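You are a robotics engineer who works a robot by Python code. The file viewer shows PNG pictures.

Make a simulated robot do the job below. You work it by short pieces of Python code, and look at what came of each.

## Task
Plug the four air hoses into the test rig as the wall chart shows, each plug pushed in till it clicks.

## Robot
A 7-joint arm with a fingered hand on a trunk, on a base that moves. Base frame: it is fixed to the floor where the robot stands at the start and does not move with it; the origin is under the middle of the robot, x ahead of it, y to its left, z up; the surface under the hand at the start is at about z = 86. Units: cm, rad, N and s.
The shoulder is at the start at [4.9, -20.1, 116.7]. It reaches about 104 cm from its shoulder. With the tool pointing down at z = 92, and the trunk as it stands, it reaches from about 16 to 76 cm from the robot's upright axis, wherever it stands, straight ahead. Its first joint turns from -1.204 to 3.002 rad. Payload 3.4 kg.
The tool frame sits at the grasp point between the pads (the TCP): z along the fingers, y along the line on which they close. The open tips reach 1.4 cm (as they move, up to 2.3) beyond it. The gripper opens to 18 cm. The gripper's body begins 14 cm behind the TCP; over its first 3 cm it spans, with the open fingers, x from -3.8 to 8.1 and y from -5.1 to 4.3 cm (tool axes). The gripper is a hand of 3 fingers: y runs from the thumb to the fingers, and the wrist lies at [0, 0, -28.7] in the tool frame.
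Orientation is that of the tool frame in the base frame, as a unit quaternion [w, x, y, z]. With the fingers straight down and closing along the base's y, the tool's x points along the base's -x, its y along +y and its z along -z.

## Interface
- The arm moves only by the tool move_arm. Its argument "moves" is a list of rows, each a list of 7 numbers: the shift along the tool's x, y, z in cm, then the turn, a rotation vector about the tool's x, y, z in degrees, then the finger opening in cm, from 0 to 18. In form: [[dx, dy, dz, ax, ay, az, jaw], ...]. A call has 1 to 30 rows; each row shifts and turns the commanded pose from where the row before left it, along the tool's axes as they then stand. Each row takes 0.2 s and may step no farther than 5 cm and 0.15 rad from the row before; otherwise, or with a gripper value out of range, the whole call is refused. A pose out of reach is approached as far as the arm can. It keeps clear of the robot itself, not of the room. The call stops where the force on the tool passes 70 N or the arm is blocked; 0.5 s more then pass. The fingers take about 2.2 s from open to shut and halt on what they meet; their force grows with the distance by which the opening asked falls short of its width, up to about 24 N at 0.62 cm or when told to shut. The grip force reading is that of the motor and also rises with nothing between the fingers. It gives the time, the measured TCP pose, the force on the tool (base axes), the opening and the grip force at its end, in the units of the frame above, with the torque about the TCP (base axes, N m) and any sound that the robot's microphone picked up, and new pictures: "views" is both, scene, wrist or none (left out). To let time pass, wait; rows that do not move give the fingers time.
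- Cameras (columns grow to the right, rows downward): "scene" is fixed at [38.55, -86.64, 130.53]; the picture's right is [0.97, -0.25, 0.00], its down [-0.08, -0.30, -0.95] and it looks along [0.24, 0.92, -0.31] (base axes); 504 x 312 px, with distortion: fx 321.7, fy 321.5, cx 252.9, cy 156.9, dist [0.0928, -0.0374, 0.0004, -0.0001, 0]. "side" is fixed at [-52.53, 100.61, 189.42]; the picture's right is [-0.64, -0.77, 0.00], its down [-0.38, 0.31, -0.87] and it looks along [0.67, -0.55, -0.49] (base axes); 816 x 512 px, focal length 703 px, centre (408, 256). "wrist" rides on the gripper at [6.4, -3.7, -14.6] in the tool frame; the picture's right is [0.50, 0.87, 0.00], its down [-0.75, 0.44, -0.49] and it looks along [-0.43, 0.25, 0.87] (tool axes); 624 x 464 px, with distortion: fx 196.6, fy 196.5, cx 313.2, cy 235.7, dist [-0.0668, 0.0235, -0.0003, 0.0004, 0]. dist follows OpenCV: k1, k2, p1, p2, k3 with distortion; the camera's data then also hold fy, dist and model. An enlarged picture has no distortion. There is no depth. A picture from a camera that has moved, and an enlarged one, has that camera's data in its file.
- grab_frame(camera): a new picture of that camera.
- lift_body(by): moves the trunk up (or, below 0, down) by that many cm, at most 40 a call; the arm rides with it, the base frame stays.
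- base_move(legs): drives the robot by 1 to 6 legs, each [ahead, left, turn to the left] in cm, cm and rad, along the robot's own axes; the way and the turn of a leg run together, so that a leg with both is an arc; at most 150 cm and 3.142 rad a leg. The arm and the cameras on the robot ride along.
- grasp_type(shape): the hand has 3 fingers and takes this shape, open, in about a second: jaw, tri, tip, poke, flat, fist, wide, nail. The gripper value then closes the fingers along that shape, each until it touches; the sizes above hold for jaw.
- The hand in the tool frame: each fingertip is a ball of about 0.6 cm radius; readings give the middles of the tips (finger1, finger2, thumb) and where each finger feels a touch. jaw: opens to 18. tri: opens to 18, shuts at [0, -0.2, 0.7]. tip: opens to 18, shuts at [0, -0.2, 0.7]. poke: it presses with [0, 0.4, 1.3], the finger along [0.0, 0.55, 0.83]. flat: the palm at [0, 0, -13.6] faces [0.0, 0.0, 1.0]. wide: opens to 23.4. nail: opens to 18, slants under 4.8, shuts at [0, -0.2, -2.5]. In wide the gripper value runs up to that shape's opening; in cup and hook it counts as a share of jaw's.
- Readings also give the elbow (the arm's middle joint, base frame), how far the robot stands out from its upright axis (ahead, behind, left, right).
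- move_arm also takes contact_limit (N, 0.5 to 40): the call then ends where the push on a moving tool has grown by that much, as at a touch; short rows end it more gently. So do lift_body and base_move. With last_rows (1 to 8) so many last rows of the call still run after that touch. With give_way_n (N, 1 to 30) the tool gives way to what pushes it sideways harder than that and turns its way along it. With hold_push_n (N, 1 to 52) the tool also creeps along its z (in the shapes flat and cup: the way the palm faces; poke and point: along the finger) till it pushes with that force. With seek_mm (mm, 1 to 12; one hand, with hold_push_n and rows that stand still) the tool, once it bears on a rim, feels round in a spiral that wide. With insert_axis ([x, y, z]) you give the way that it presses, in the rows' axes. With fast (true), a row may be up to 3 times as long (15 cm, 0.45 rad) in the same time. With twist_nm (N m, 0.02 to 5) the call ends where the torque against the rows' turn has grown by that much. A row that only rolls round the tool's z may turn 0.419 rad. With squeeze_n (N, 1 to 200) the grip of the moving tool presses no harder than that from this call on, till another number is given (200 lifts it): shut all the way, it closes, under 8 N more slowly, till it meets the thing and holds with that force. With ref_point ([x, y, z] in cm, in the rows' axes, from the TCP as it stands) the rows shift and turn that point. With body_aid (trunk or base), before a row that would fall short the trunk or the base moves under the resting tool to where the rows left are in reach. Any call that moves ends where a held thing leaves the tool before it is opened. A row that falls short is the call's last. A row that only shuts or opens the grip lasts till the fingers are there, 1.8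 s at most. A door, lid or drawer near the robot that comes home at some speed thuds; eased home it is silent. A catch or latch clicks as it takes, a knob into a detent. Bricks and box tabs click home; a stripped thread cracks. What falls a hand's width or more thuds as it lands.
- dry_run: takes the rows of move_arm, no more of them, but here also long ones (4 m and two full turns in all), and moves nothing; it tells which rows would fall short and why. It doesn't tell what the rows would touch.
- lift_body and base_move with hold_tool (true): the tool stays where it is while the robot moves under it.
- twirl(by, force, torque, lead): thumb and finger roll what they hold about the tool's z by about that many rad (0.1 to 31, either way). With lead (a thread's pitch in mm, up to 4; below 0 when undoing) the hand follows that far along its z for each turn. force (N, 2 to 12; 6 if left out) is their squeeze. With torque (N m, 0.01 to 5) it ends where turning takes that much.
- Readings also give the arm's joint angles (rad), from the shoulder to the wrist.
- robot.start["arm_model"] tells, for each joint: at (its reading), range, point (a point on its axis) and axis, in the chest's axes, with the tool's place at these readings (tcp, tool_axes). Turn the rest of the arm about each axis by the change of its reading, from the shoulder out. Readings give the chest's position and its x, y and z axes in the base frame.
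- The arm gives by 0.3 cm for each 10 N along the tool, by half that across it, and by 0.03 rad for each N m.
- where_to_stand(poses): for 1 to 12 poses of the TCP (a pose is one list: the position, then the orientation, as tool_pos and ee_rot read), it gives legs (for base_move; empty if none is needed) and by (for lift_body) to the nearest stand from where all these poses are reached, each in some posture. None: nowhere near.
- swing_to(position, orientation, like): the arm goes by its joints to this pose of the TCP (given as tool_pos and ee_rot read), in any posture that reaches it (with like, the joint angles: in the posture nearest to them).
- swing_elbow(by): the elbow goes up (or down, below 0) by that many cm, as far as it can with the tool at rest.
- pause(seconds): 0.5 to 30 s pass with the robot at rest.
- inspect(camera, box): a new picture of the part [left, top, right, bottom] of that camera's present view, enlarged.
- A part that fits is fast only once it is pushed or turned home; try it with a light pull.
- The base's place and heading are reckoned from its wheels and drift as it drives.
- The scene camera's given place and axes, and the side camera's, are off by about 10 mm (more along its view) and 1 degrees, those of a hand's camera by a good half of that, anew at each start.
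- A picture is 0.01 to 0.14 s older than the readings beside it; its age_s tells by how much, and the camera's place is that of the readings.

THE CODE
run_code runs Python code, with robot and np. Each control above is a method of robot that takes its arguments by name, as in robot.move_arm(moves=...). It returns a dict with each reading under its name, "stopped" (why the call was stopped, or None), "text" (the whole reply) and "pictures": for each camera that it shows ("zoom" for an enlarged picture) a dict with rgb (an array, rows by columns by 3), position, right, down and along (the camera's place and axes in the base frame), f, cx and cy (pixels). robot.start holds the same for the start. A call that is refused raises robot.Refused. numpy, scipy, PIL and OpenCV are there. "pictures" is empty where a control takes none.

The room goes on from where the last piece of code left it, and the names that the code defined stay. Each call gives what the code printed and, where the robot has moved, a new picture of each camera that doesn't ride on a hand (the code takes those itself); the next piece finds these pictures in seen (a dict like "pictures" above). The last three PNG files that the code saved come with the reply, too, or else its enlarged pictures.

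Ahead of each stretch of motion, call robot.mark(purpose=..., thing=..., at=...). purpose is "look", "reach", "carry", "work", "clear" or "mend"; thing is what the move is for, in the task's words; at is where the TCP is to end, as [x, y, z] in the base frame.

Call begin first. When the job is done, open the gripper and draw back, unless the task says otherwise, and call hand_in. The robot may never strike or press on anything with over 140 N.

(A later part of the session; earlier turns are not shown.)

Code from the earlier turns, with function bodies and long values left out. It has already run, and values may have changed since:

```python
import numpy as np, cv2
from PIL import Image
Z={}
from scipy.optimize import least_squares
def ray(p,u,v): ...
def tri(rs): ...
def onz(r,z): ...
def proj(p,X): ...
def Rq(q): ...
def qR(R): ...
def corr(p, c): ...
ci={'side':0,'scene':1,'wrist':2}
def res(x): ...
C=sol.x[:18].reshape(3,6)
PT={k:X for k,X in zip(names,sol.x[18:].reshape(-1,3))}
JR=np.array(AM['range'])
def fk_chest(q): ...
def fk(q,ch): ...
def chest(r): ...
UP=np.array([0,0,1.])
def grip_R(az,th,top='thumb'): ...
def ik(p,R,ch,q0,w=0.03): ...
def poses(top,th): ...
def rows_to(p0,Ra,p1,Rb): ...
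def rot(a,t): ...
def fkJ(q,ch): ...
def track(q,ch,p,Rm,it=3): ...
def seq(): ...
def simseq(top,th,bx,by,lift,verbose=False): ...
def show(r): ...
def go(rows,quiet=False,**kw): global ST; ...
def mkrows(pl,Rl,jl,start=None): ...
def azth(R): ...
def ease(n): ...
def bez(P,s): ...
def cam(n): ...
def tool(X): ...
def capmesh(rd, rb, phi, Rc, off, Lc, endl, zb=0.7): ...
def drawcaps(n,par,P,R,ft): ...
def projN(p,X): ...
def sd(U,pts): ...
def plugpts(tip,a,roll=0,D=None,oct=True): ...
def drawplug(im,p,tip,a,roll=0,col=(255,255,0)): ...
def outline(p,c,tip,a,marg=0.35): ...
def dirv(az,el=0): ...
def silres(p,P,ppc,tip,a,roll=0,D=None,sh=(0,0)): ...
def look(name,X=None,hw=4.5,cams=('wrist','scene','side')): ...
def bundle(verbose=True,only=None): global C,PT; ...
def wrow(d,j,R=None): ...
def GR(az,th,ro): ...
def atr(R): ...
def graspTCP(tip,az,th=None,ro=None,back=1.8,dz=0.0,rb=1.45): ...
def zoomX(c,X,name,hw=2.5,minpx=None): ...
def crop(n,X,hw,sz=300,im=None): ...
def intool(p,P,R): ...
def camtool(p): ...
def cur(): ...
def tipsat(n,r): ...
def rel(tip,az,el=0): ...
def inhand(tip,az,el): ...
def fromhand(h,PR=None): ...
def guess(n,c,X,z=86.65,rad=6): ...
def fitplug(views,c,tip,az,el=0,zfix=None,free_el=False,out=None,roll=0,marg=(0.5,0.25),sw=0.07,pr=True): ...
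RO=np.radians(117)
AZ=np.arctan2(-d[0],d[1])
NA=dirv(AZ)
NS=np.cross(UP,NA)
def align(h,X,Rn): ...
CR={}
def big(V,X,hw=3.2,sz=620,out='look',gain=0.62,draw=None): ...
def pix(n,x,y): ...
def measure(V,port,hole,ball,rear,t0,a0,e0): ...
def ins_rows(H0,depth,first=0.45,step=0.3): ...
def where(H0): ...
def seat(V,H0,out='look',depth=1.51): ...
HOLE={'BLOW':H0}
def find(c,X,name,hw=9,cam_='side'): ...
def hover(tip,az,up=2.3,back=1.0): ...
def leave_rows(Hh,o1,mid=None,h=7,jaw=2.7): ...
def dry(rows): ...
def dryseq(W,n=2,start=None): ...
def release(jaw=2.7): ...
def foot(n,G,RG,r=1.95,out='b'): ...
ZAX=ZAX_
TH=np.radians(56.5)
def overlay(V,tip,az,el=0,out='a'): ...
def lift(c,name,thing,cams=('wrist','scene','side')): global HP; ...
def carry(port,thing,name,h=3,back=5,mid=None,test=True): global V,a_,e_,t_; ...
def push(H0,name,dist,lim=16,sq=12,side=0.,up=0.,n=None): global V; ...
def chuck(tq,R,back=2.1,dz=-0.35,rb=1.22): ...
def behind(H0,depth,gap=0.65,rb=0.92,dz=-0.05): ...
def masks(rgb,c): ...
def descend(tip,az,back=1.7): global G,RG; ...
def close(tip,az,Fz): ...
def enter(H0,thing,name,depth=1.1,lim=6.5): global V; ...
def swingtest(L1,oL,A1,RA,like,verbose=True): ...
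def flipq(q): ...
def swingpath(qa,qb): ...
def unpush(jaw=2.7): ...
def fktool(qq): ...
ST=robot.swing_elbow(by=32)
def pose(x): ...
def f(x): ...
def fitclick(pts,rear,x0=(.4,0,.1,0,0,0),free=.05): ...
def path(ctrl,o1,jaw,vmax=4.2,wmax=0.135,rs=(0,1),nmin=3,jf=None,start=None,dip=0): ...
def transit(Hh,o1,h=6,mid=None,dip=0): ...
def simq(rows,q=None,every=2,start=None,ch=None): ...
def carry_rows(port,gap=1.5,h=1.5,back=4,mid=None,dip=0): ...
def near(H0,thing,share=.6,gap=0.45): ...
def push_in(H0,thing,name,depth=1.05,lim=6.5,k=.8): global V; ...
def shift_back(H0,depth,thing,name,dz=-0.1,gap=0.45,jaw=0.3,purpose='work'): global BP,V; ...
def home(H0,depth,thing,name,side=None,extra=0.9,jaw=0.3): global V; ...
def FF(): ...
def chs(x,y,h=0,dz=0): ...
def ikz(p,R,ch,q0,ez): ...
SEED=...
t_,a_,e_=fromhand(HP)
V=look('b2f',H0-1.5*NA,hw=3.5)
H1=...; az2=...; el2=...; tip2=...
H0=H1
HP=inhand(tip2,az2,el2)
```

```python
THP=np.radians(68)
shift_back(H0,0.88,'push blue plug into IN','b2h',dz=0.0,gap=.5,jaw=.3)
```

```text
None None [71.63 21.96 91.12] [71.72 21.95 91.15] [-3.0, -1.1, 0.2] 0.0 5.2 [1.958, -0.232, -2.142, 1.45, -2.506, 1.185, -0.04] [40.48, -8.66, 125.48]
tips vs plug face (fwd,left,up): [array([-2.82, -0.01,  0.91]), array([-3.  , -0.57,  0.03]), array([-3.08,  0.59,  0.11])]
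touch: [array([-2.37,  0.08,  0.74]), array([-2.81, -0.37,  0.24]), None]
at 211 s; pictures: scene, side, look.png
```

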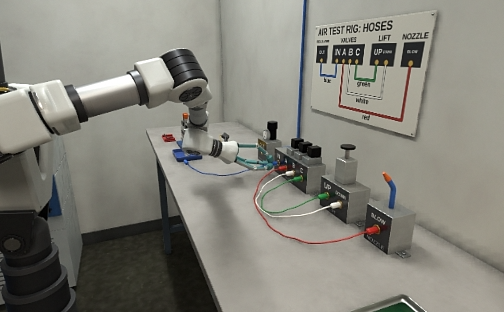

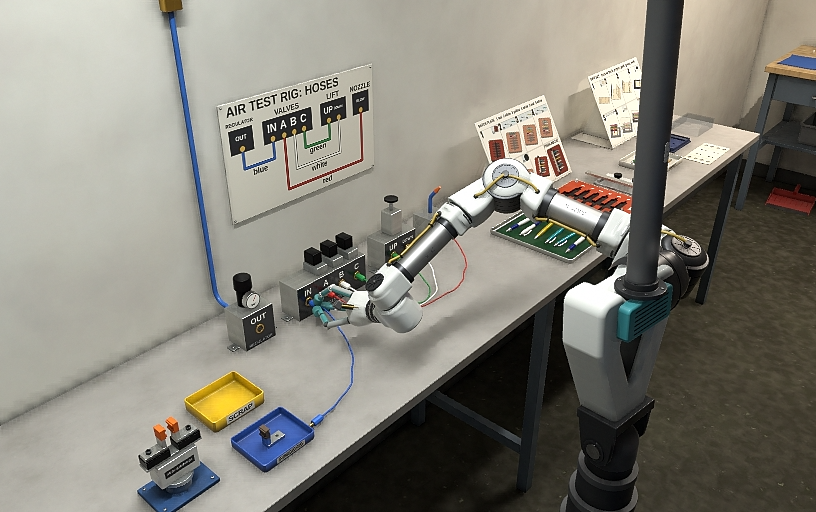

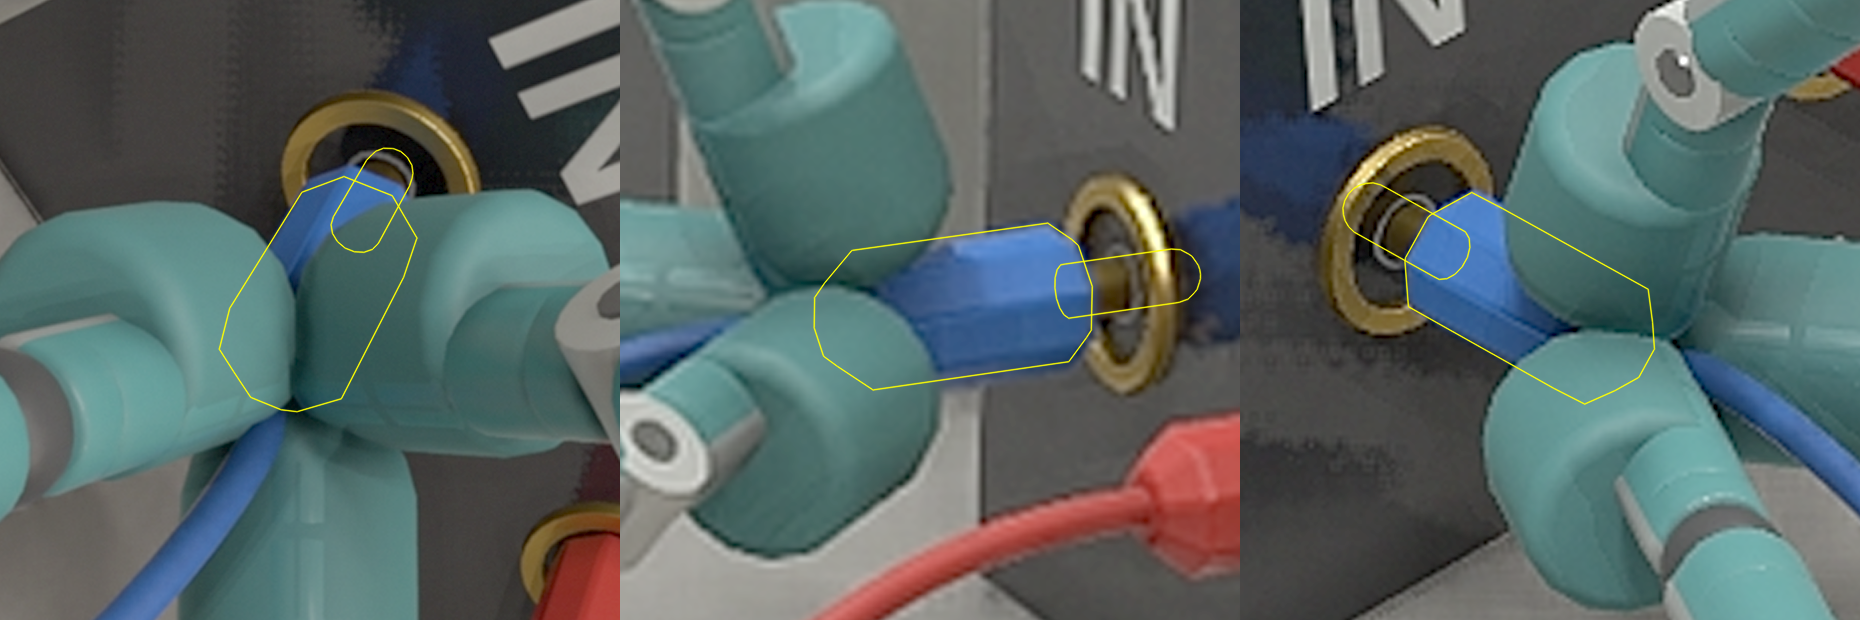

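```python
def press(H0,thing,name,dist=1.4,rise=.25,side=0,lim=25,jaw=.3):
    global V
    P,R=cur();n=int(np.ceil(dist/.2))
    robot.mark(purpose='work',thing=thing,at=[float(v) for v in P+NA*max(dist-.7,.3)])
    r=go([wrow((NA*dist+UP*rise+NS*side)/n,jaw,R) for i in range(n)],contact_limit=lim,quiet=True)
    print(r['stopped'],'heard',r.get('heard'),FF(),r['finger_gap'],r['finger_force'],cur()[0]-P);rel(H0+NA*1.51,AZ)
    V=look(name,H0-2*NA);seat(V,H0)
press(H0,'push blue plug into IN','b2i',dist=1.35,rise=.22)
```

```text
None heard snap [-12.95  -0.23   1.1 ] 0.0 5.1 [0.7  0.03 0.02]
tips vs plug face (fwd,left,up): [array([-2.82,  0.  ,  0.91]), array([-3.15, -0.77,  0.04]), array([-3.02,  0.53,  0.12])]
touch: [array([-2.43,  0.07,  0.6 ]), array([-2.59, -0.49, -0.08]), array([-2.78,  0.31,  0.27])]
at 213 s; pictures: scene, side, look.png
```

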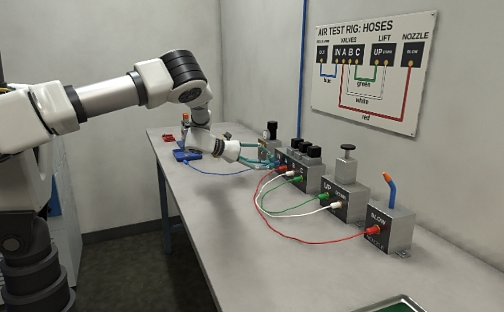

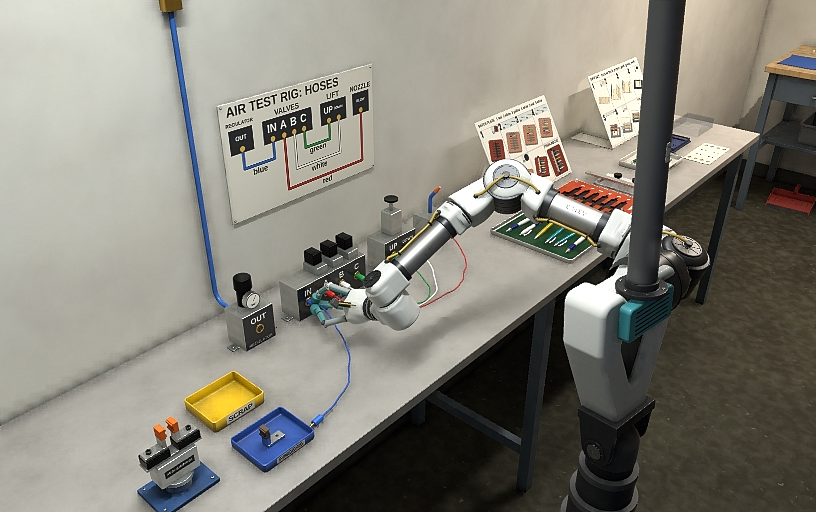

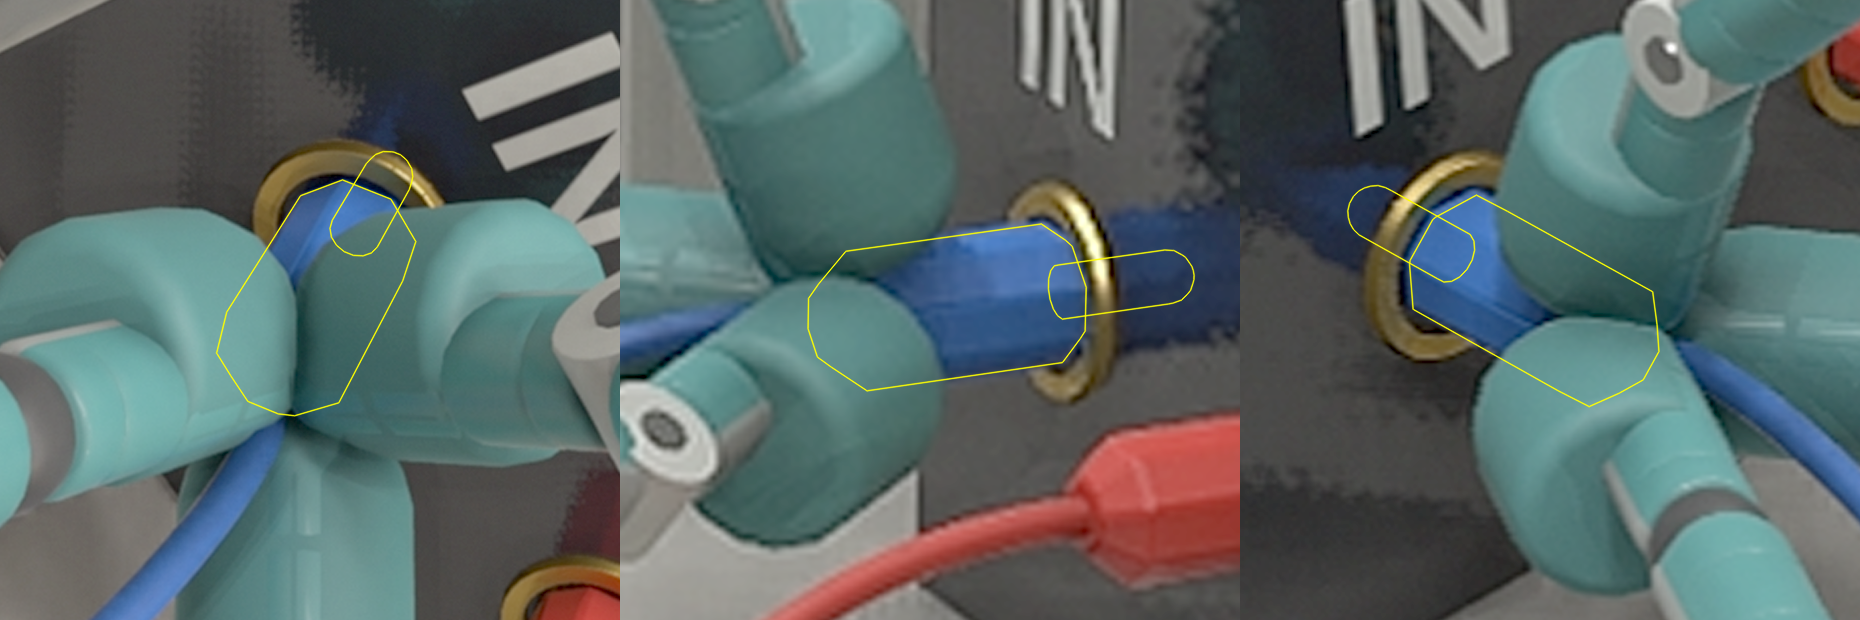

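```python
HOLE['IN']=H0.copy()
X=np.array([44,44,86.7])
zoomX('side',X,'b1s',7);zoomX('scene',X,'b1c',9)
big(['b1s','b1c'],X,hw=7,sz=800,out='a')
for n in ['b1s','b1c']: print(n,CR[n])
```

```text
b1s (array([408.41, 255.51]), np.float64(1.9920889661218837), 800, 0)
b1c (array([254.  , 158.28]), np.float64(4.011589239378224), 800, 1)
at 213 s; pictures: a.png
```

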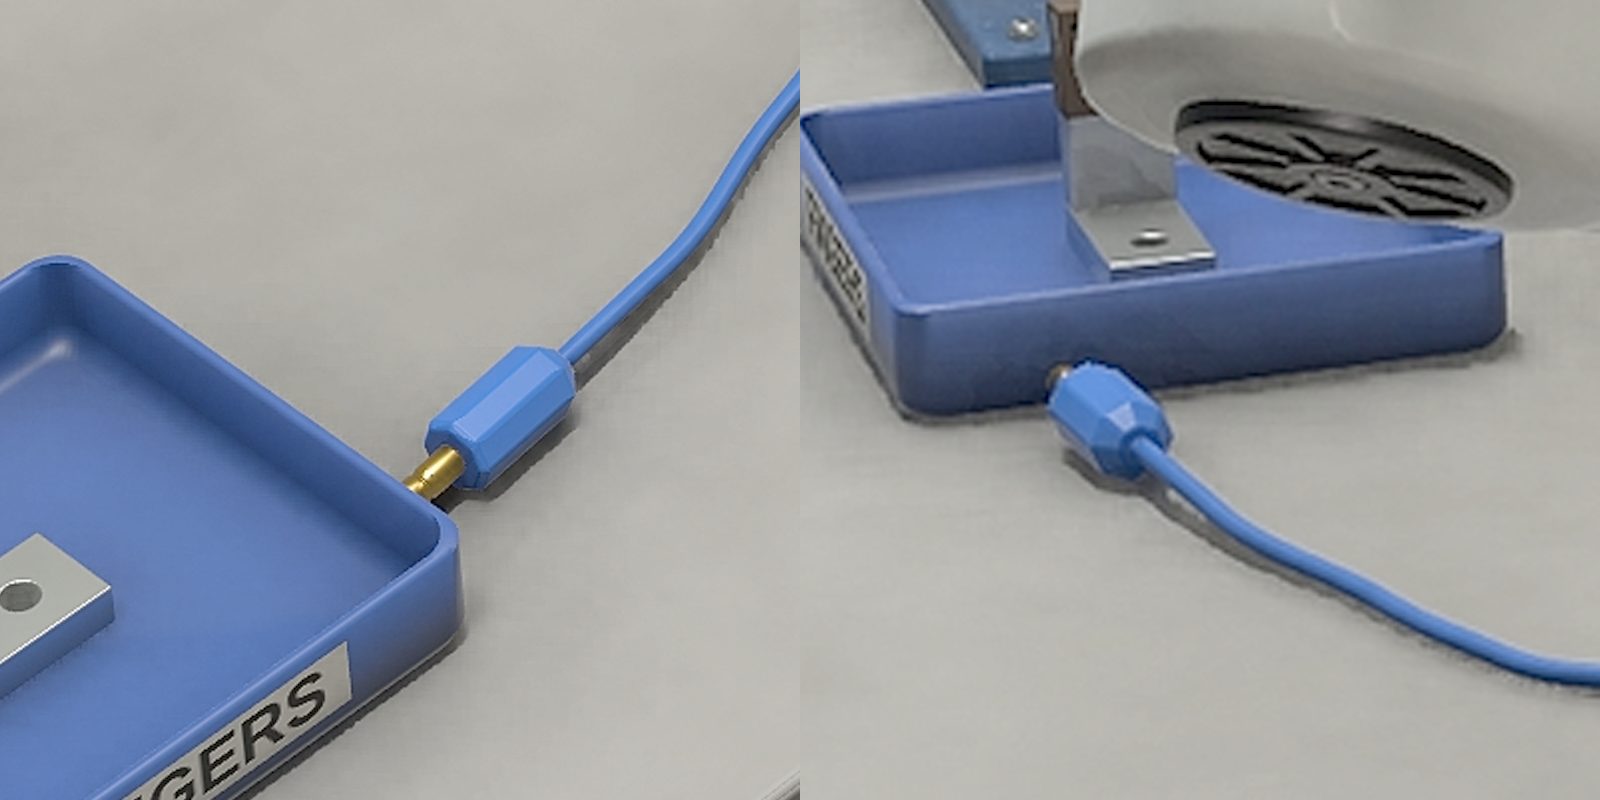

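```python
def R_(n,x,y): return ray(cam(n),*pix(n,x,y))
face=onz(R_('b1s',456,457),ZAX);rear=onz(R_('b1c',1135,441),ZAX);tp=onz(R_('b1c',1057,378),ZAX)
print('face',face,'rear',rear,'tip',tp)
c1=tri([R_('b1c',902,312),R_('b1s',450,520)]);c2=tri([R_('b1c',1497,235),R_('b1s',62,258)]);print('top corners',c1,c2)
print('bottom',onz(R_('b1c',910,417),86),onz(R_('b1c',1200,380),86),onz(R_('b1c',1495,347),86),onz(R_('b1s',460,635),86))
a=face-rear;a/=np.linalg.norm(a);t0=face+a*1.51;print(t0,np.degrees(np.arctan2(a[1],a[0])))
pts={'b1s':[(515,349),(480,378),(440,410),(426,432),(470,490),(490,485),(530,447),(572,402),(576,378),(548,348)],'b1c':[(1047,405),(1075,368),(1110,363),(1150,395),(1172,430),(1160,465),(1125,478),(1095,462),(1060,430)]}
PP={n:np.array([pix(n,*c) for c in L]) for n,L in pts.items()};ppc={n:Z[n]['f']/((X-Z[n]['position'])@Z[n]['along']) for n in pts}
def f(x):
    t=np.r_[x[:2],ZAX];a=dirv(x[2]);r=[]
    for i,n in enumerate(pts): r+=list(silres(cam(n),PP[n],ppc[n],t,a,x[3],None,x[4+2*i:6+2*i]*ppc[n])/.04)
    r+=list((proj(cam('b1s'),t-a*1.51)+x[4:6]*ppc['b1s']-pix('b1s',456,457))/ppc['b1s']/.05)
    r+=list((proj(cam('b1c'),t-a*4.21)+x[6:8]*ppc['b1c']-pix('b1c',1135,441))/ppc['b1c']/.05)
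    return np.r_[r,x[4:]/.1,x[3]/.3]
s=least_squares(f,np.r_[t0[:2],np.arctan2(a[1],a[0]),0,0,0,0,0]);x=s.x;print(x,np.degrees(x[2]),s.cost)
tip,az=np.r_[x[:2],ZAX],x[2]
big(['b1s','b1c'],X,hw=4,sz=700,out='a',draw=lambda im,p,n:drawplug(im,p,tip,dirv(az)))
```

```text
face [42.2  44.03 86.68] rear [42.77 42.14 86.68] tip [41.64 45.91 86.68]
top corners (array([39.24, 45.87, 88.28]), [0.21, 0.21]) (array([49.54, 47.36, 88.18]), [0.07, 0.07])
bottom [39.07 46.45 86.  ] [44.17 47.19 86.  ] [49.47 47.7  86.  ] [39.2  46.02 86.  ]
[41.77 45.48 86.68] 106.71156050098503
[41.72 45.6   1.84 -0.29  0.01 -0.09 -0.04 -0.15] 105.21658414562782 21.95724563915783
at 213 s; pictures: a.png
```

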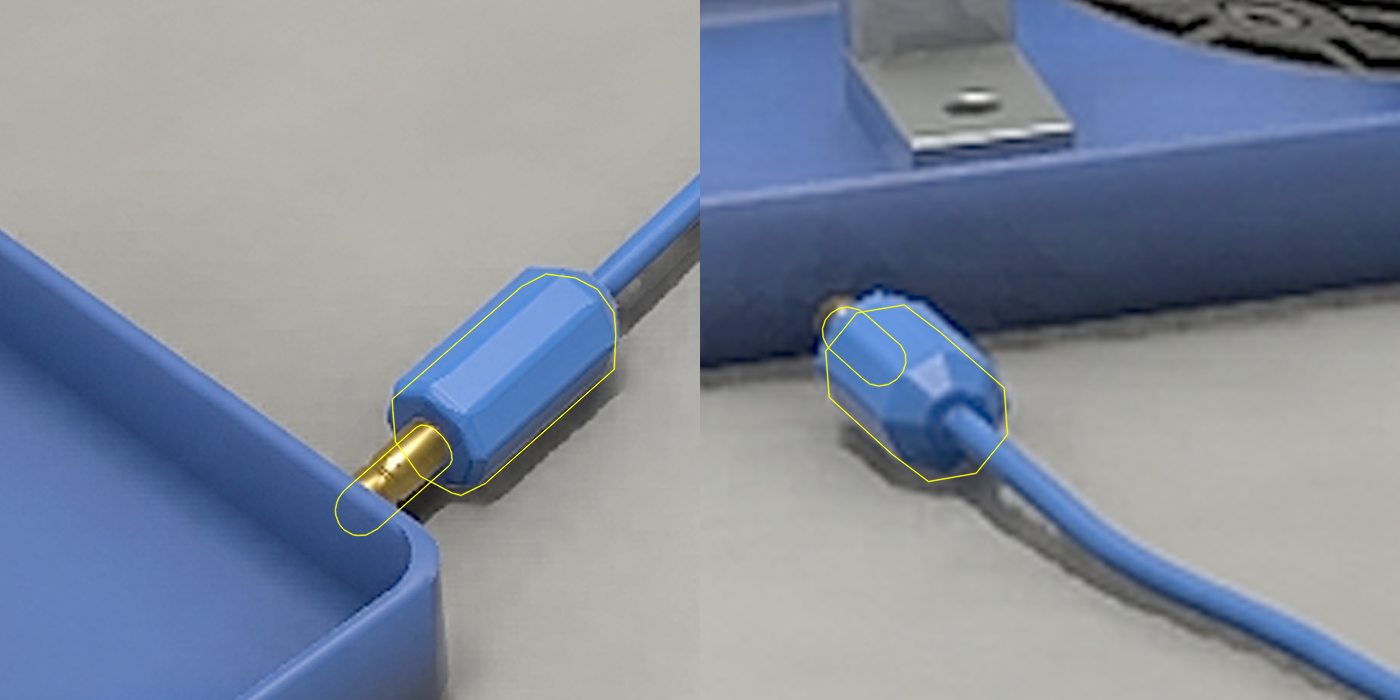

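```python
tip=np.array([41.62,45.68,ZAX]);az=np.radians(105.5);ch0=chest(ST);THP=np.radians(66)
POS={'b1':graspTCP(tip,az,dz=.08,rb=1.3),'OUT':behind(PT['OUT'],1.0)}
for st in [(0,0,0),(0,0,.3),(3,0,.3),(3,3,.35),(0,0,.45),(4,-2,.4)]:
    print(st)
    for k,(p,R) in POS.items():
        for ez in ((104,109,113) if k=='b1' else (109,114,120)):
            q,e,el=ikz(p,R,chs(*st),np.array(SEED[k],float),ez);m=np.minimum(q-JR[:,0],JR[:,1]-q)
            print('  ',k,ez,q.round(2),'err',round(e,2),'margin',m.min().round(2),'j',m.argmin()+1,el.round(0))
z=robot.inspect(camera='side',box=[380,260,760,512])['pictures']['zoom'];Image.fromarray(z['rgb']).save('c.png')
```

```text
(0, 0, 0)
   b1 104 [ 1.33 -0.02 -1.59  1.25 -1.14  0.69 -2.98] err 0.0 margin 0.02 j 7 [ 41. -16. 104.]
   b1 109 [ 1.49 -0.03 -1.82  1.29 -0.8   0.53 -3.13] err 0.0 margin -0.13 j 7 [ 42. -16. 109.]
   b1 113 [ 1.61 -0.05 -2.    1.35 -0.44  0.41 -3.35] err 0.0 margin -0.35 j 7 [ 43. -15. 113.]
   OUT 109 [ 1.44 -0.41 -1.51  1.02 -2.96  1.32 -0.66] err 0.0 margin -0.1 j 5 [ 38.  -1. 109.]
   OUT 114 [ 1.61 -0.45 -1.74  0.97 -2.72  1.25 -0.5 ] err 0.0 margin -0.05 j 2 [ 38.  -0. 114.]
   OUT 120 [ 1.83 -0.56 -2.08  0.91 -2.34  1.11 -0.31] err 0.0 margin -0.16 j 2 [ 36.   3. 120.]
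(0, 0, 0.3)
   b1 104 [ 1.32  0.34 -1.51  1.48 -1.3   0.62 -2.77] err 0.0 margin 0.23 j 7 [ 47. -16. 104.]
   b1 109 [ 1.48  0.34 -1.75  1.5  -1.03  0.45 -2.89] err 0.0 margin 0.11 j 7 [ 48. -16. 109.]
   b1 113 [ 1.6   0.32 -1.96  1.54 -0.71  0.32 -3.1 ] err 0.0 margin -0.1 j 7 [ 49. -15. 113.]
   OUT 109 [ 1.46 -0.04 -1.5   1.29 -2.94  1.5  -0.57] err 0.0 margin -0.08 j 5 [ 45.  -2. 109.]
   OUT 114 [ 1.61 -0.07 -1.71  1.26 -2.75  1.44 -0.42] err 0.0 margin 0.11 j 5 [ 45.  -1. 114.]
   OUT 120 [ 1.79 -0.16 -1.98  1.21 -2.5   1.33 -0.24] err 0.0 margin 0.25 j 2 [ 44.   2. 120.]
(3, 0, 0.3)
   b1 104 [ 1.32  0.34 -1.52  1.56 -1.41  0.59 -2.65] err 0.0 margin 0.36 j 7 [ 50. -16. 104.]
   b1 109 [ 1.48  0.34 -1.75  1.57 -1.18  0.43 -2.73] err 0.0 margin 0.27 j 7 [ 51. -16. 109.]
   b1 113 [ 1.6   0.32 -1.94  1.6  -0.89  0.29 -2.92] err 0.0 margin 0.08 j 7 [ 52. -15. 113.]
   OUT 109 [ 1.46 -0.04 -1.52  1.37 -2.94  1.57 -0.54] err 0.0 margin -0.07 j 5 [ 48.  -2. 109.]
   OUT 114 [ 1.61 -0.08 -1.71  1.33 -2.75  1.52 -0.39] err 0.0 margin 0.11 j 5 [ 48.  -0. 114.]
   OUT 120 [ 1.79 -0.16 -1.95  1.29 -2.51  1.41 -0.21] err 0.0 margin 0.24 j 2 [ 46.   2. 120.]
(3, 3, 0.35)
   b1 104 [ 1.3   0.48 -1.5   1.67 -1.44  0.59 -2.61] err 0.0 margin 0.39 j 7 [ 51. -16. 104.]
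   b1 109 [ 1.46  0.48 -1.73  1.68 -1.24  0.42 -2.69] err 0.0 margin 0.32 j 7 [ 52. -16. 109.]
   b1 113 [ 1.6   0.46 -1.93  1.7  -0.99  0.28 -2.85] err 0.0 margin 0.16 j 7 [ 53. -15. 113.]
   OUT 109 [ 1.46  0.1  -1.52  1.52 -2.93  1.63 -0.51] err 0.0 margin -0.06 j 5 [ 50.  -1. 109.]
   OUT 114 [ 1.61  0.06 -1.7   1.48 -2.76  1.58 -0.36] err 0.0 margin 0.1 j 5 [ 50.   0. 114.]
   OUT 120 [ 1.78 -0.01 -1.93  1.45 -2.56  1.48 -0.19] err 0.0 margin 0.3 j 5 [ 49.   3. 120.]
(0, 0, 0.45)
   b1 104 [ 1.28  0.53 -1.45  1.59 -1.39  0.6  -2.67] err 0.0 margin 0.33 j 7 [ 49. -16. 104.]
   b1 109 [ 1.46  0.53 -1.71  1.6  -1.16  0.43 -2.76] err 0.0 margin 0.24 j 7 [ 51. -16. 109.]
   b1 113 [ 1.59  0.52 -1.93  1.63 -0.88  0.29 -2.95] err 0.0 margin 0.06 j 7 [ 51. -15. 113.]
   OUT 109 [ 1.46  0.15 -1.49  1.42 -2.93  1.58 -0.54] err 0.0 margin -0.07 j 5 [ 48.  -2. 109.]
   OUT 114 [ 1.61  0.12 -1.7   1.39 -2.76  1.53 -0.39] err 0.0 margin 0.11 j 5 [ 48.  -0. 114.]
   OUT 120 [ 1.79  0.04 -1.96  1.35 -2.54  1.42 -0.21] err 0.0 margin 0.33 j 5 [ 47.   2. 120.]
(4, -2, 0.4)
   b1 104 [ 1.31  0.41 -1.49  1.6  -1.5   0.58 -2.52] err 0.0 margin 0.48 j 7 [ 53. -16. 104.]
   b1 109 [ 1.47  0.41 -1.72  1.6  -1.31  0.41 -2.58] err 0.0 margin 0.42 j 7 [ 54. -16. 109.]
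   b1 113 [ 1.6   0.39 -1.91  1.62 -1.07  0.27 -2.72] err 0.0 margin 0.29 j 7 [ 54. -15. 113.]
   OUT 109 [ 1.46  0.02 -1.51  1.39 -2.93  1.63 -0.51] err 0.0 margin -0.07 j 5 [ 50.  -1. 109.]
   OUT 114 [ 1.61 -0.01 -1.71  1.36 -2.75  1.57 -0.36] err 0.0 margin 0.12 j 5 [ 50.   0. 114.]
   OUT 120 [ 1.79 -0.09 -1.96  1.31 -2.51  1.46 -0.19] err 0.0 margin 0.31 j 2 [ 48.   3. 120.]
at 213 s; pictures: c.png
```

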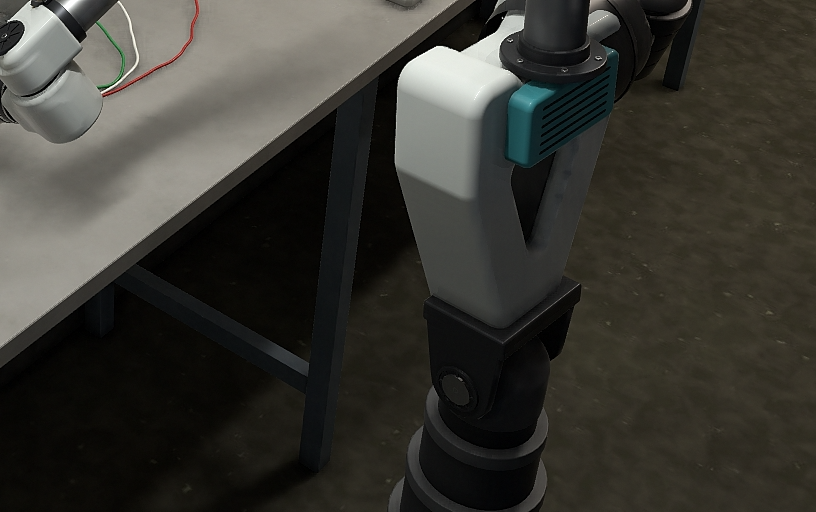

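```python
for st in [(4,0,.35),(0,0,.35),(0,8,.2),(0,14,0)]:
    print(st)
    for ez in (120,124,128,132):
        p,R=POS['b1'];q,e,el=ikz(p,R,chs(*st),np.array([1.9,.3,-2.3,1.6,-2.5,-.4,-1.3]),ez);m=np.minimum(q-JR[:,0],JR[:,1]-q)
        print('  b1',ez,q.round(2),'err',round(e,2),'margin',m.min().round(2),'j',m.argmin()+1,el.round(0))
    for ez in (124,128):
        p,R=POS['OUT'];q,e,el=ikz(p,R,chs(*st),np.array(SEED['OUT']),ez);m=np.minimum(q-JR[:,0],JR[:,1]-q)
        print('  OUT',ez,q.round(2),'err',round(e,2),'margin',m.min().round(2),'j',m.argmin()+1,el.round(0))
p=corr(robot.grab_frame(camera='side')['pictures']['side'],C[ci['side']]);print('leg foot',onz(ray(p,527,491),0))
```

```text
(4, 0, 0.35)
  b1 120 [ 1.93  0.22 -2.12  1.84 -3.4  -0.01 -0.07] err 1.16 margin -0.54 j 5 [ 52. -10. 125.]
  b1 124 [ 1.97  0.19 -2.14  1.82 -3.22 -0.01 -0.19] err 0.55 margin -0.36 j 5 [ 52.  -9. 126.]
  b1 128 [ 2.01  0.15 -2.19  1.75 -2.82 -0.07 -0.55] err 0.0 margin 0.04 j 5 [ 51.  -7. 128.]
  b1 132 [ 2.14 -0.01 -2.48  1.63 -1.93 -0.37 -1.27] err 0.0 margin 0.09 j 3 [ 48.  -2. 132.]
  OUT 124 [ 1.91 -0.19 -2.12  1.33 -2.35  1.36 -0.07] err 0.0 margin 0.22 j 2 [ 46.   5. 124.]
  OUT 128 [ 2.05 -0.32 -2.35  1.3  -2.14  1.2   0.06] err 0.0 margin 0.08 j 2 [ 42.   8. 128.]
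(0, 0, 0.35)
  b1 120 [ 1.8   0.34 -2.18  1.86 -5.4  -0.01  1.76] err 0.06 margin -2.54 j 5 [ 50. -14. 120.]
  b1 124 [ 1.93  0.25 -2.17  1.87 -4.2  -0.    0.71] err 0.3 margin -1.34 j 5 [ 49. -11. 125.]
  b1 128 [ 2.02  0.15 -2.23  1.64 -2.77 -0.2  -0.6 ] err 0.0 margin 0.09 j 5 [ 47.  -7. 128.]
  b1 132 [ 2.15 -0.04 -2.54  1.53 -2.03 -0.46 -1.14] err 0.0 margin 0.03 j 3 [ 43.  -2. 132.]
  OUT 124 [ 1.92 -0.19 -2.18  1.23 -2.32  1.25 -0.11] err 0.0 margin 0.22 j 2 [ 42.   5. 124.]
  OUT 128 [ 2.07 -0.36 -2.47  1.2  -2.05  1.06  0.04] err 0.0 margin 0.04 j 2 [ 38.   9. 128.]
(0, 8, 0.2)
  b1 120 [ 1.8   0.36 -2.04  1.98 -4.58 -0.15  0.89] err 0.0 margin -1.72 j 5 [ 47. -14. 120.]
  b1 124 [ 1.91  0.29 -2.1   1.94 -4.04 -0.09  0.45] err 0.0 margin -1.17 j 5 [ 47. -11. 124.]
  b1 128 [ 2.02  0.18 -2.2   1.74 -2.9  -0.23 -0.57] err 0.0 margin -0.04 j 5 [ 45.  -7. 128.]
  b1 132 [ 2.14  0.01 -2.46  1.63 -2.21 -0.45 -1.11] err 0.0 margin 0.11 j 3 [ 43.  -2. 132.]
  OUT 124 [ 1.91 -0.13 -2.09  1.42 -2.45  1.29 -0.11] err 0.0 margin 0.27 j 2 [ 43.   5. 124.]
  OUT 128 [ 2.04 -0.26 -2.28  1.39 -2.29  1.16  0.04] err 0.0 margin 0.15 j 2 [ 40.   8. 128.]
(0, 14, 0)
  b1 120 [ 1.79  0.27 -1.95  1.92 -4.07 -0.29  0.35] err 0.0 margin -1.21 j 5 [ 43. -13. 120.]
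  b1 124 [ 1.9   0.2  -2.03  1.85 -3.58 -0.26 -0.04] err 0.0 margin -0.72 j 5 [ 42. -10. 124.]
  b1 128 [ 2.01  0.09 -2.18  1.72 -2.92 -0.34 -0.61] err 0.0 margin -0.06 j 5 [ 42.  -6. 128.]
  b1 132 [ 2.14 -0.08 -2.41  1.62 -2.33 -0.53 -1.06] err 0.0 margin 0.15 j 3 [ 40.  -1. 132.]
  OUT 124 [ 1.91 -0.2  -2.05  1.46 -2.51  1.23 -0.13] err 0.0 margin 0.2 j 2 [ 41.   5. 124.]
  OUT 128 [ 2.04 -0.31 -2.22  1.44 -2.37  1.12  0.02] err 0.0 margin 0.09 j 2 [ 39.   9. 128.]
leg foot [ 48.51 -40.75   0.  ]
at 213 s; pictures: none, as the robot has not moved
```

```python
rows,s0=unpush();Tq=np.array([61,20.5,97.5])
rows+=list(path([s0[0]-NA*5+UP*3.5,Tq],[np.radians(22),np.radians(54),RO],2.7,start=s0,rs=(.1,1)))
txt=robot.dry_run(moves=[list(map(float,w)) for w in rows])['text'];print(len(rows),txt)
if txt.startswith('every'):
    robot.mark(purpose='clear',thing='blue plug at IN',at=[float(v) for v in Tq])
    r=go(rows,quiet=True);print(r['stopped'],cur()[0],r['contact_force'],r['joint angles'],r['elbow'],r['stands out'])
    V=look('b2j',HOLE['IN']-2*NA,cams=('scene','side'));seat(V,HOLE['IN'],out='b')
    if r['stopped'] is None and np.linalg.norm(r['contact_force'])<3:
        robot.mark(purpose='reach',thing='blue hose, second plug',at=[54.3,40.2,97.5])
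        r=robot.base_move(legs=[[4,0,0.35]]);ST=r;print(r['text'])
```

```text
6 every row is in reach
fingertips at the last pose, as now bent (base frame): [[62.0, 20.8, 97.6], [61.8, 20.0, 96.7], [61.4, 21.1, 96.9]]
None [61.19 20.33 97.44] [0.4, -0.9, -0.5] [2.185, 0.01, -1.988, 1.805, -2.21, 1.018, -0.271] [39.03, -17.3, 134.38] [63.7, 25.5, 24.4, 27.2]
time_s: 216.2
tool_pos: [53.9, 41.3, 97.4]
ee_rot: [-0.057, 0.731, 0.507, 0.453]
contact_force: [-0.8, 0.1, -0.2]
torque: [0.01, -0.02, -0.01]
finger_gap: 2.76
finger_force: 0.1
shape: jaw
fingertips: [[1.74, 1.04, 0.73], [-1.72, 1.0, 0.69], [-0.05, -2.02, 0.77]]
joint angles: [2.185, 0.012, -1.988, 1.808, -2.21, 1.018, -0.269]
elbow: [46.68, -1.89, 134.55]
trunk travel left (down, up): [-27.3, 26.9]
robot x, y, heading: [3.96, 0.69, 0.359]
stands out: [63.7, 27.7, 25.7, 27.2]
chest position: [7.07, 1.78, 116.58]
chest axes: [[0.9307, 0.3513, -0.1015], [-0.353, 0.9356, 0.0013], [0.0954, 0.0346, 0.9948]]
at 216 s; pictures: scene, side, look.png, b.png
```

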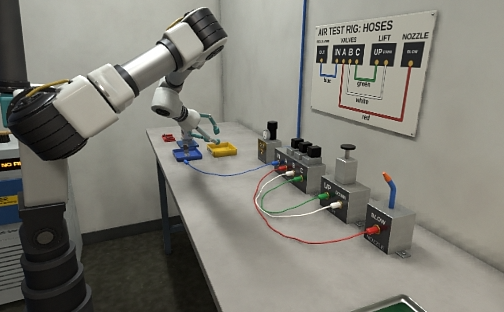

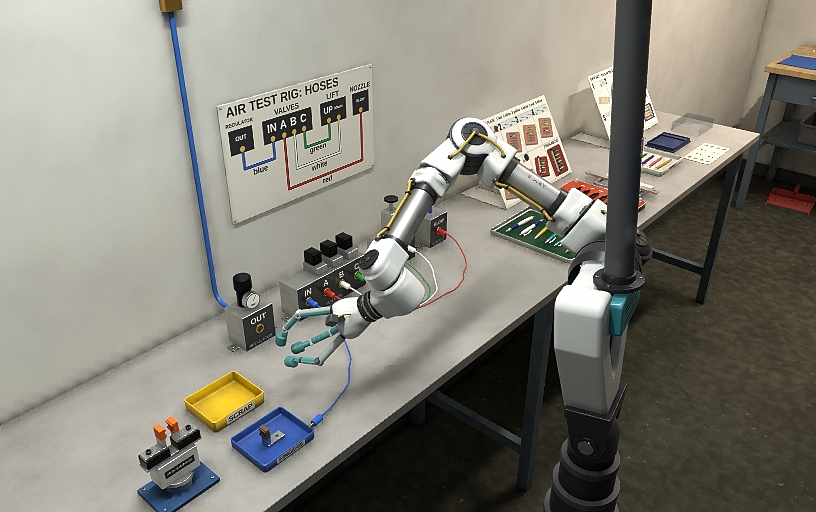

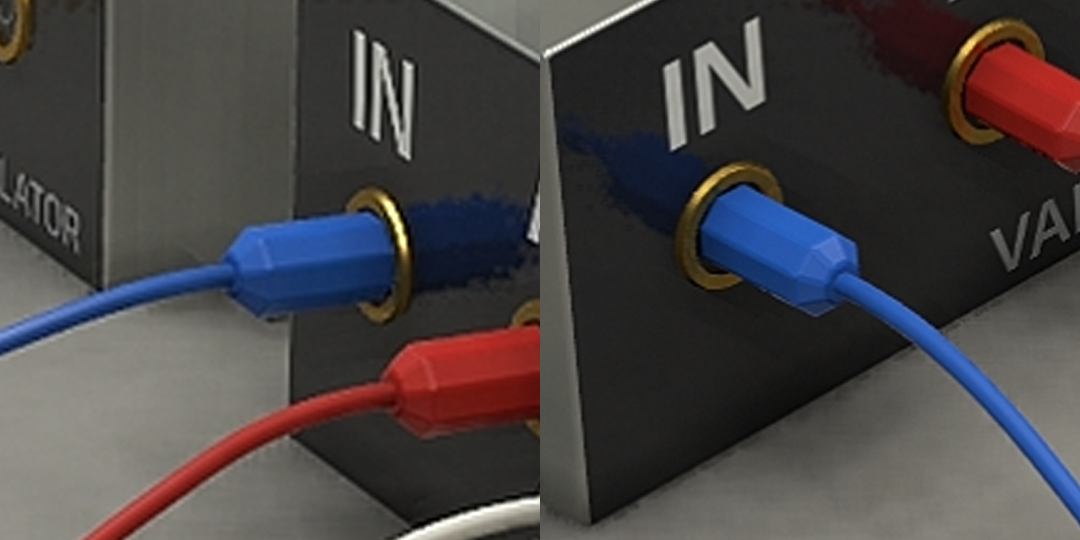

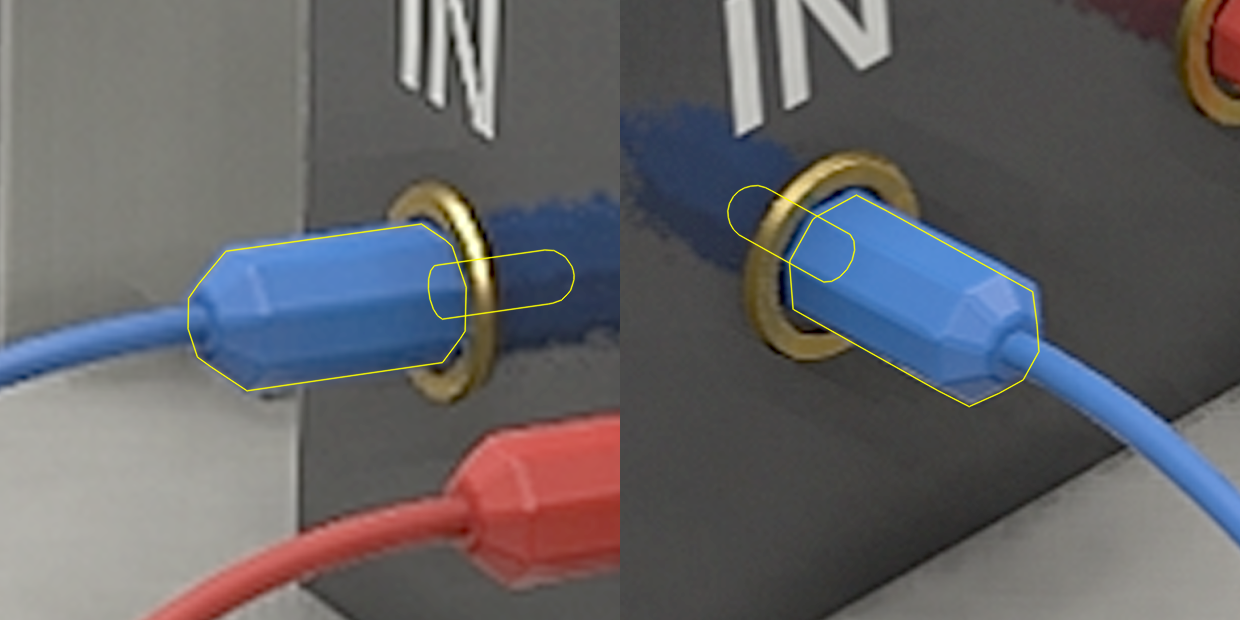

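```python
names=[zoomX('wrist',PT['OUT'],'dO',3),zoomX('wrist',tip-2*dirv(az),'dP',4),zoomX('side',tip-2*dirv(az),'dS',4),zoomX('side',PT['OUT'],'dOs',3),zoomX('scene',PT['OUT'],'dOc',3)];print(names)
ims=[]
def dr(im,p,n):
    u=proj(p,PT['OUT']);cv2.drawMarker(im,(int(u[0]),int(u[1])),(255,255,0),cv2.MARKER_CROSS,20,1)
big([n for n in ['dO','dOc','dOs'] if n in names],PT['OUT'],hw=2.5,out='a',draw=dr)
big([n for n in ['dP','dS'] if n in names],tip-2*dirv(az),hw=4,out='b',draw=lambda im,p,n:drawplug(im,p,tip,dirv(az)))
Hh,G,RG=hover(tip,az,up=2.2,back=1.0)
for dip in (0,-6):
    rows=list(path([Hh+UP*5-dirv(az)*2+NA*3,Hh],[az,TH,RO],2.7,rs=(0,.95),dip=dip));print(len(rows),Hh);simq(rows)
    dry(rows+[wrow(G-Hh-UP*.3,2.7,RG)])
```

```text
['dO', 'dP', 'dS', 'dOs', 'dOc']
12 [42.91 41.17 89.89]
0 [53.3 41.2 97.1] [ 2.18  0.05 -2.    1.84 -2.24  0.97 -0.28] 0.0 [ 47.  -3. 134.]
2 [51.3 40.8 96.3] [ 2.18  0.12 -2.02  1.93 -2.34  0.85 -0.33] 0.0 [ 48.  -5. 134.]
4 [48.7 40.5 95. ] [ 2.16  0.19 -2.06  1.98 -2.45  0.64 -0.41] 0.0 [ 49.  -8. 133.]
6 [46.3 40.5 93.4] [ 2.15  0.24 -2.12  1.97 -2.56  0.36 -0.5 ] 0.0 [ 50. -10. 133.]
8 [44.4 40.7 91.7] [ 2.12  0.24 -2.19  1.87 -2.56  0.07 -0.67] 0.0 [ 51. -10. 132.]
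10 [43.2 41.  90.3] [ 2.11  0.19 -2.25  1.77 -2.56 -0.15 -0.76] 0.0 [ 50.  -8. 131.]
11 [42.9 41.2 89.9] [ 2.1   0.19 -2.24  1.77 -2.56 -0.14 -0.77] 0.0 [ 50.  -8. 131.]
every row is in reach
fingertips at the last pose, as now bent (base frame): [[42.2, 43.8, 88.7], [44.2, 42.6, 86.2], [40.8, 41.9, 86.2]]
12 [42.91 41.17 89.89]
0 [53.3 41.2 97.1] [ 2.18  0.04 -2.    1.85 -2.27  0.98 -0.26] 0.0 [ 47.  -3. 134.]
2 [51.3 40.8 96.3] [ 2.15  0.12 -2.01  1.97 -2.46  0.91 -0.24] 0.0 [ 49.  -5. 133.]
4 [48.7 40.5 95. ] [ 1.87  0.35 -1.83  2.04 -2.59  0.81 -0.61] 0.0 [ 53. -13. 123.]
6 [46.3 40.5 93.4] [ 1.88  0.41 -1.9   1.99 -2.53  0.46 -0.82] 0.0 [ 54. -15. 123.]
8 [44.4 40.7 91.7] [ 2.04  0.3  -2.13  1.87 -2.5   0.08 -0.82] 0.0 [ 52. -12. 129.]
10 [43.2 41.  90.3] [ 2.11  0.19 -2.25  1.77 -2.56 -0.15 -0.76] 0.0 [ 50.  -8. 131.]
11 [42.9 41.2 89.9] [ 2.1   0.19 -2.24  1.77 -2.56 -0.14 -0.77] 0.0 [ 50.  -8. 131.]
every row is in reach
fingertips at the last pose, as now bent (base frame): [[42.2, 43.9, 88.7], [44.2, 42.7, 86.2], [40.8, 41.9, 86.2]]
at 216 s; pictures: scene, side, a.png, b.png
```

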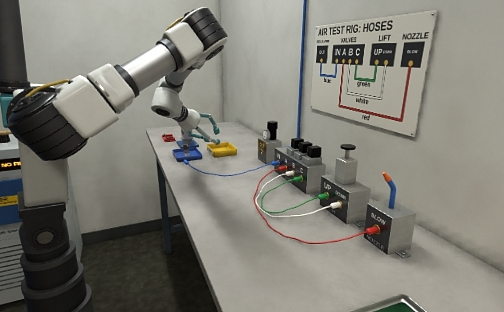

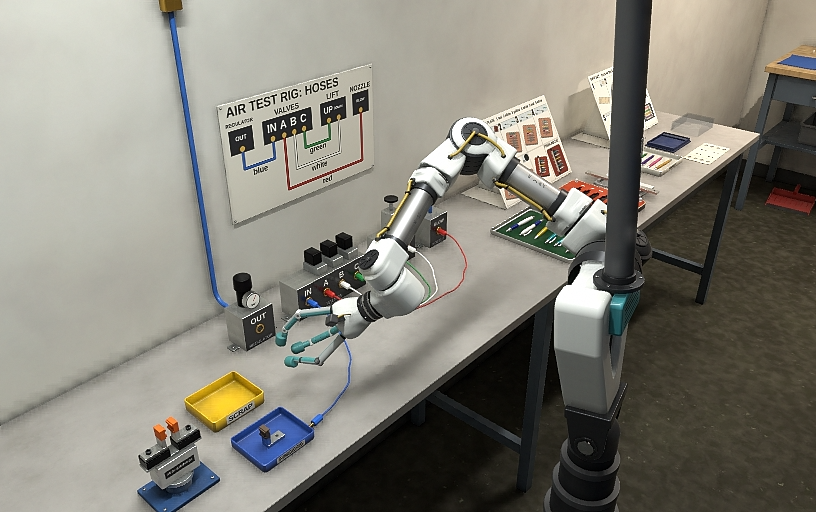

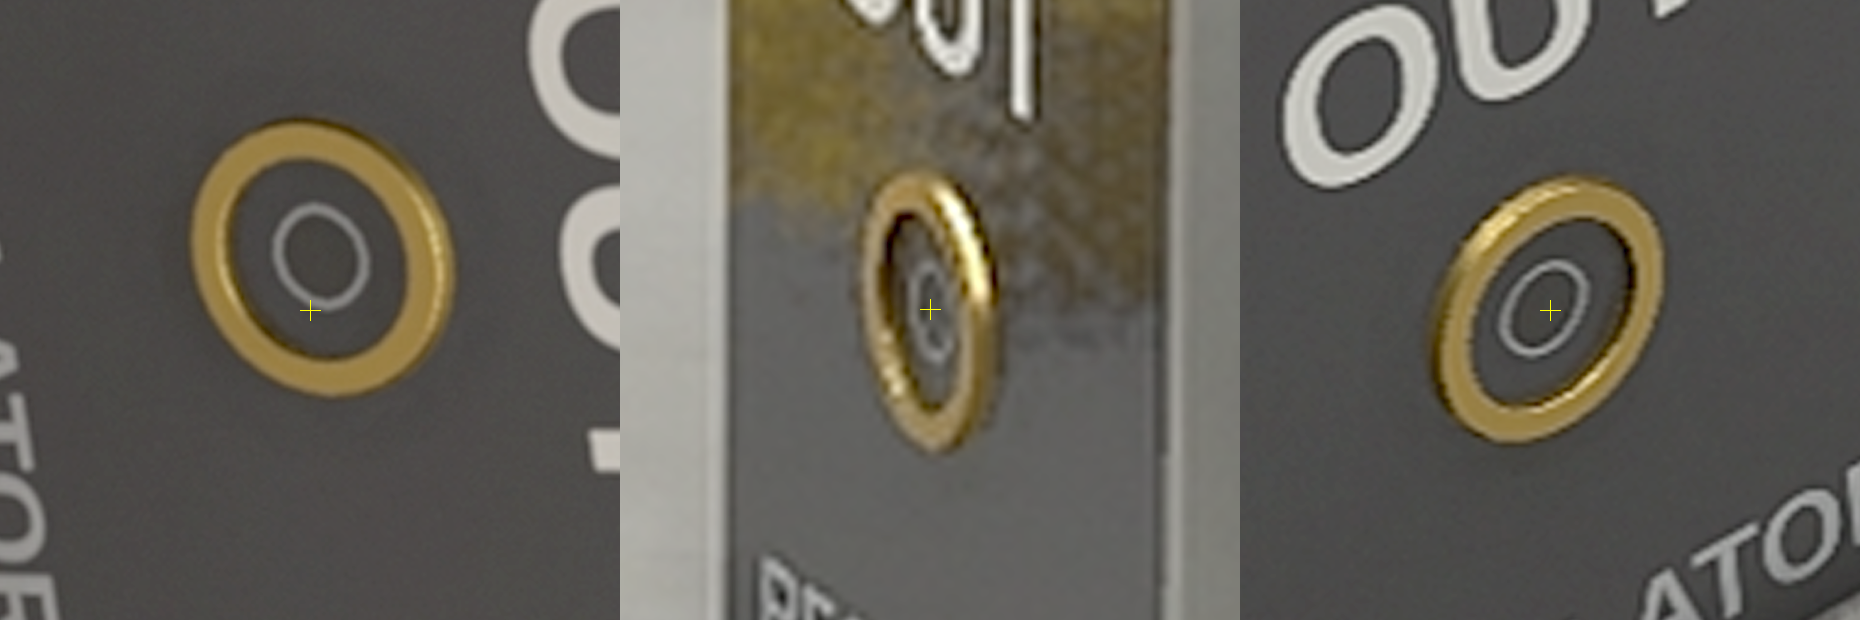

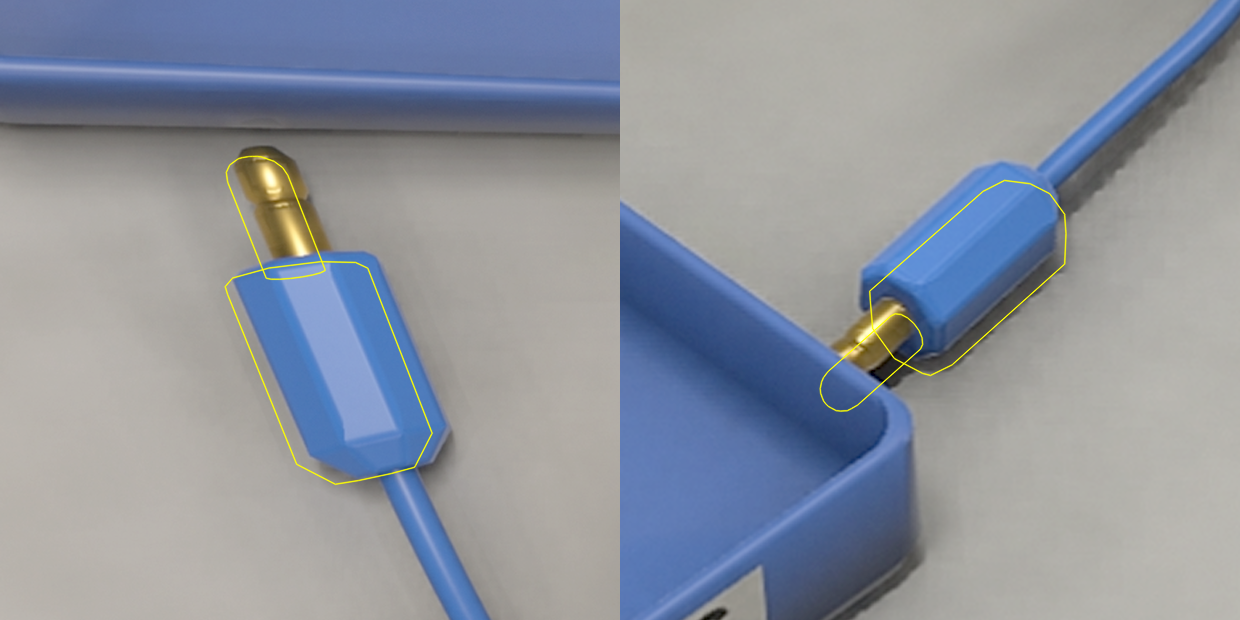

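```python
def fitpts(n,L,tip,az,z=86.7,extra=None):
    PPn=np.array([pix(n,*c) for c in L]);pc=Z[n]['f']/((tip-Z[n]['position'])@Z[n]['along'])
    def f(x):
        t=np.r_[x[:2],z];r=list(silres(cam(n),PPn,pc,t,dirv(x[2]),x[3],None,np.zeros(2))/.04)
        return np.r_[r,x[3]/.3]
    s=least_squares(f,np.r_[tip[:2],az,0]);print(s.x[:2],np.degrees(s.x[2:]),s.cost);return np.r_[s.x[:2],z],s.x[2]
tip,az=fitpts('dP',[(262,146),(240,165),(298,175),(238,285),(270,360),(308,455),(352,476),(432,463),(450,430),(415,345),(378,258),(350,251)],tip,az)
Hh,G,RG=hover(tip,az,up=2.0,back=.7)
rows=list(path([Hh+UP*5-dirv(az)*2+NA*3,Hh],[az,TH,RO],2.7,rs=(0,.95)));dry(rows)
robot.mark(purpose='reach',thing='blue hose, second plug',at=[float(v) for v in Hh])
r=go(rows,quiet=True);print(r['stopped'],cur()[0],Hh,np.degrees(atr(cur()[1])),r['contact_force'],r['joint angles'],r['elbow'])
V=look('b1d',tip-2*dirv(az));big(V,tip-2*dirv(az),hw=4,draw=lambda im,p,n:drawplug(im,p,tip,dirv(az)));rel(tip,az)
```

```text
[41.72 45.77] [106.6   13.52] 5.066357561887059
every row is in reach
fingertips at the last pose, as now bent (base frame): [[42.6, 43.3, 91.0], [44.5, 42.1, 88.5], [41.2, 41.3, 88.6]]
None [43.04 41.75 89.92] [43.   41.57 89.71] [106.71  56.7  116.82] [1.4, -0.3, -0.7] [2.11, 0.15, -2.26, 1.742, -2.512, -0.173, -0.801] [50.15, -6.79, 131.39]
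tips vs plug face (fwd,left,up): [array([-0.99, -0.26,  4.51]), array([-2.73, -1.79,  1.93]), array([-2.6 ,  1.66,  2.  ])]
at 220 s; pictures: scene, side, look.png
```

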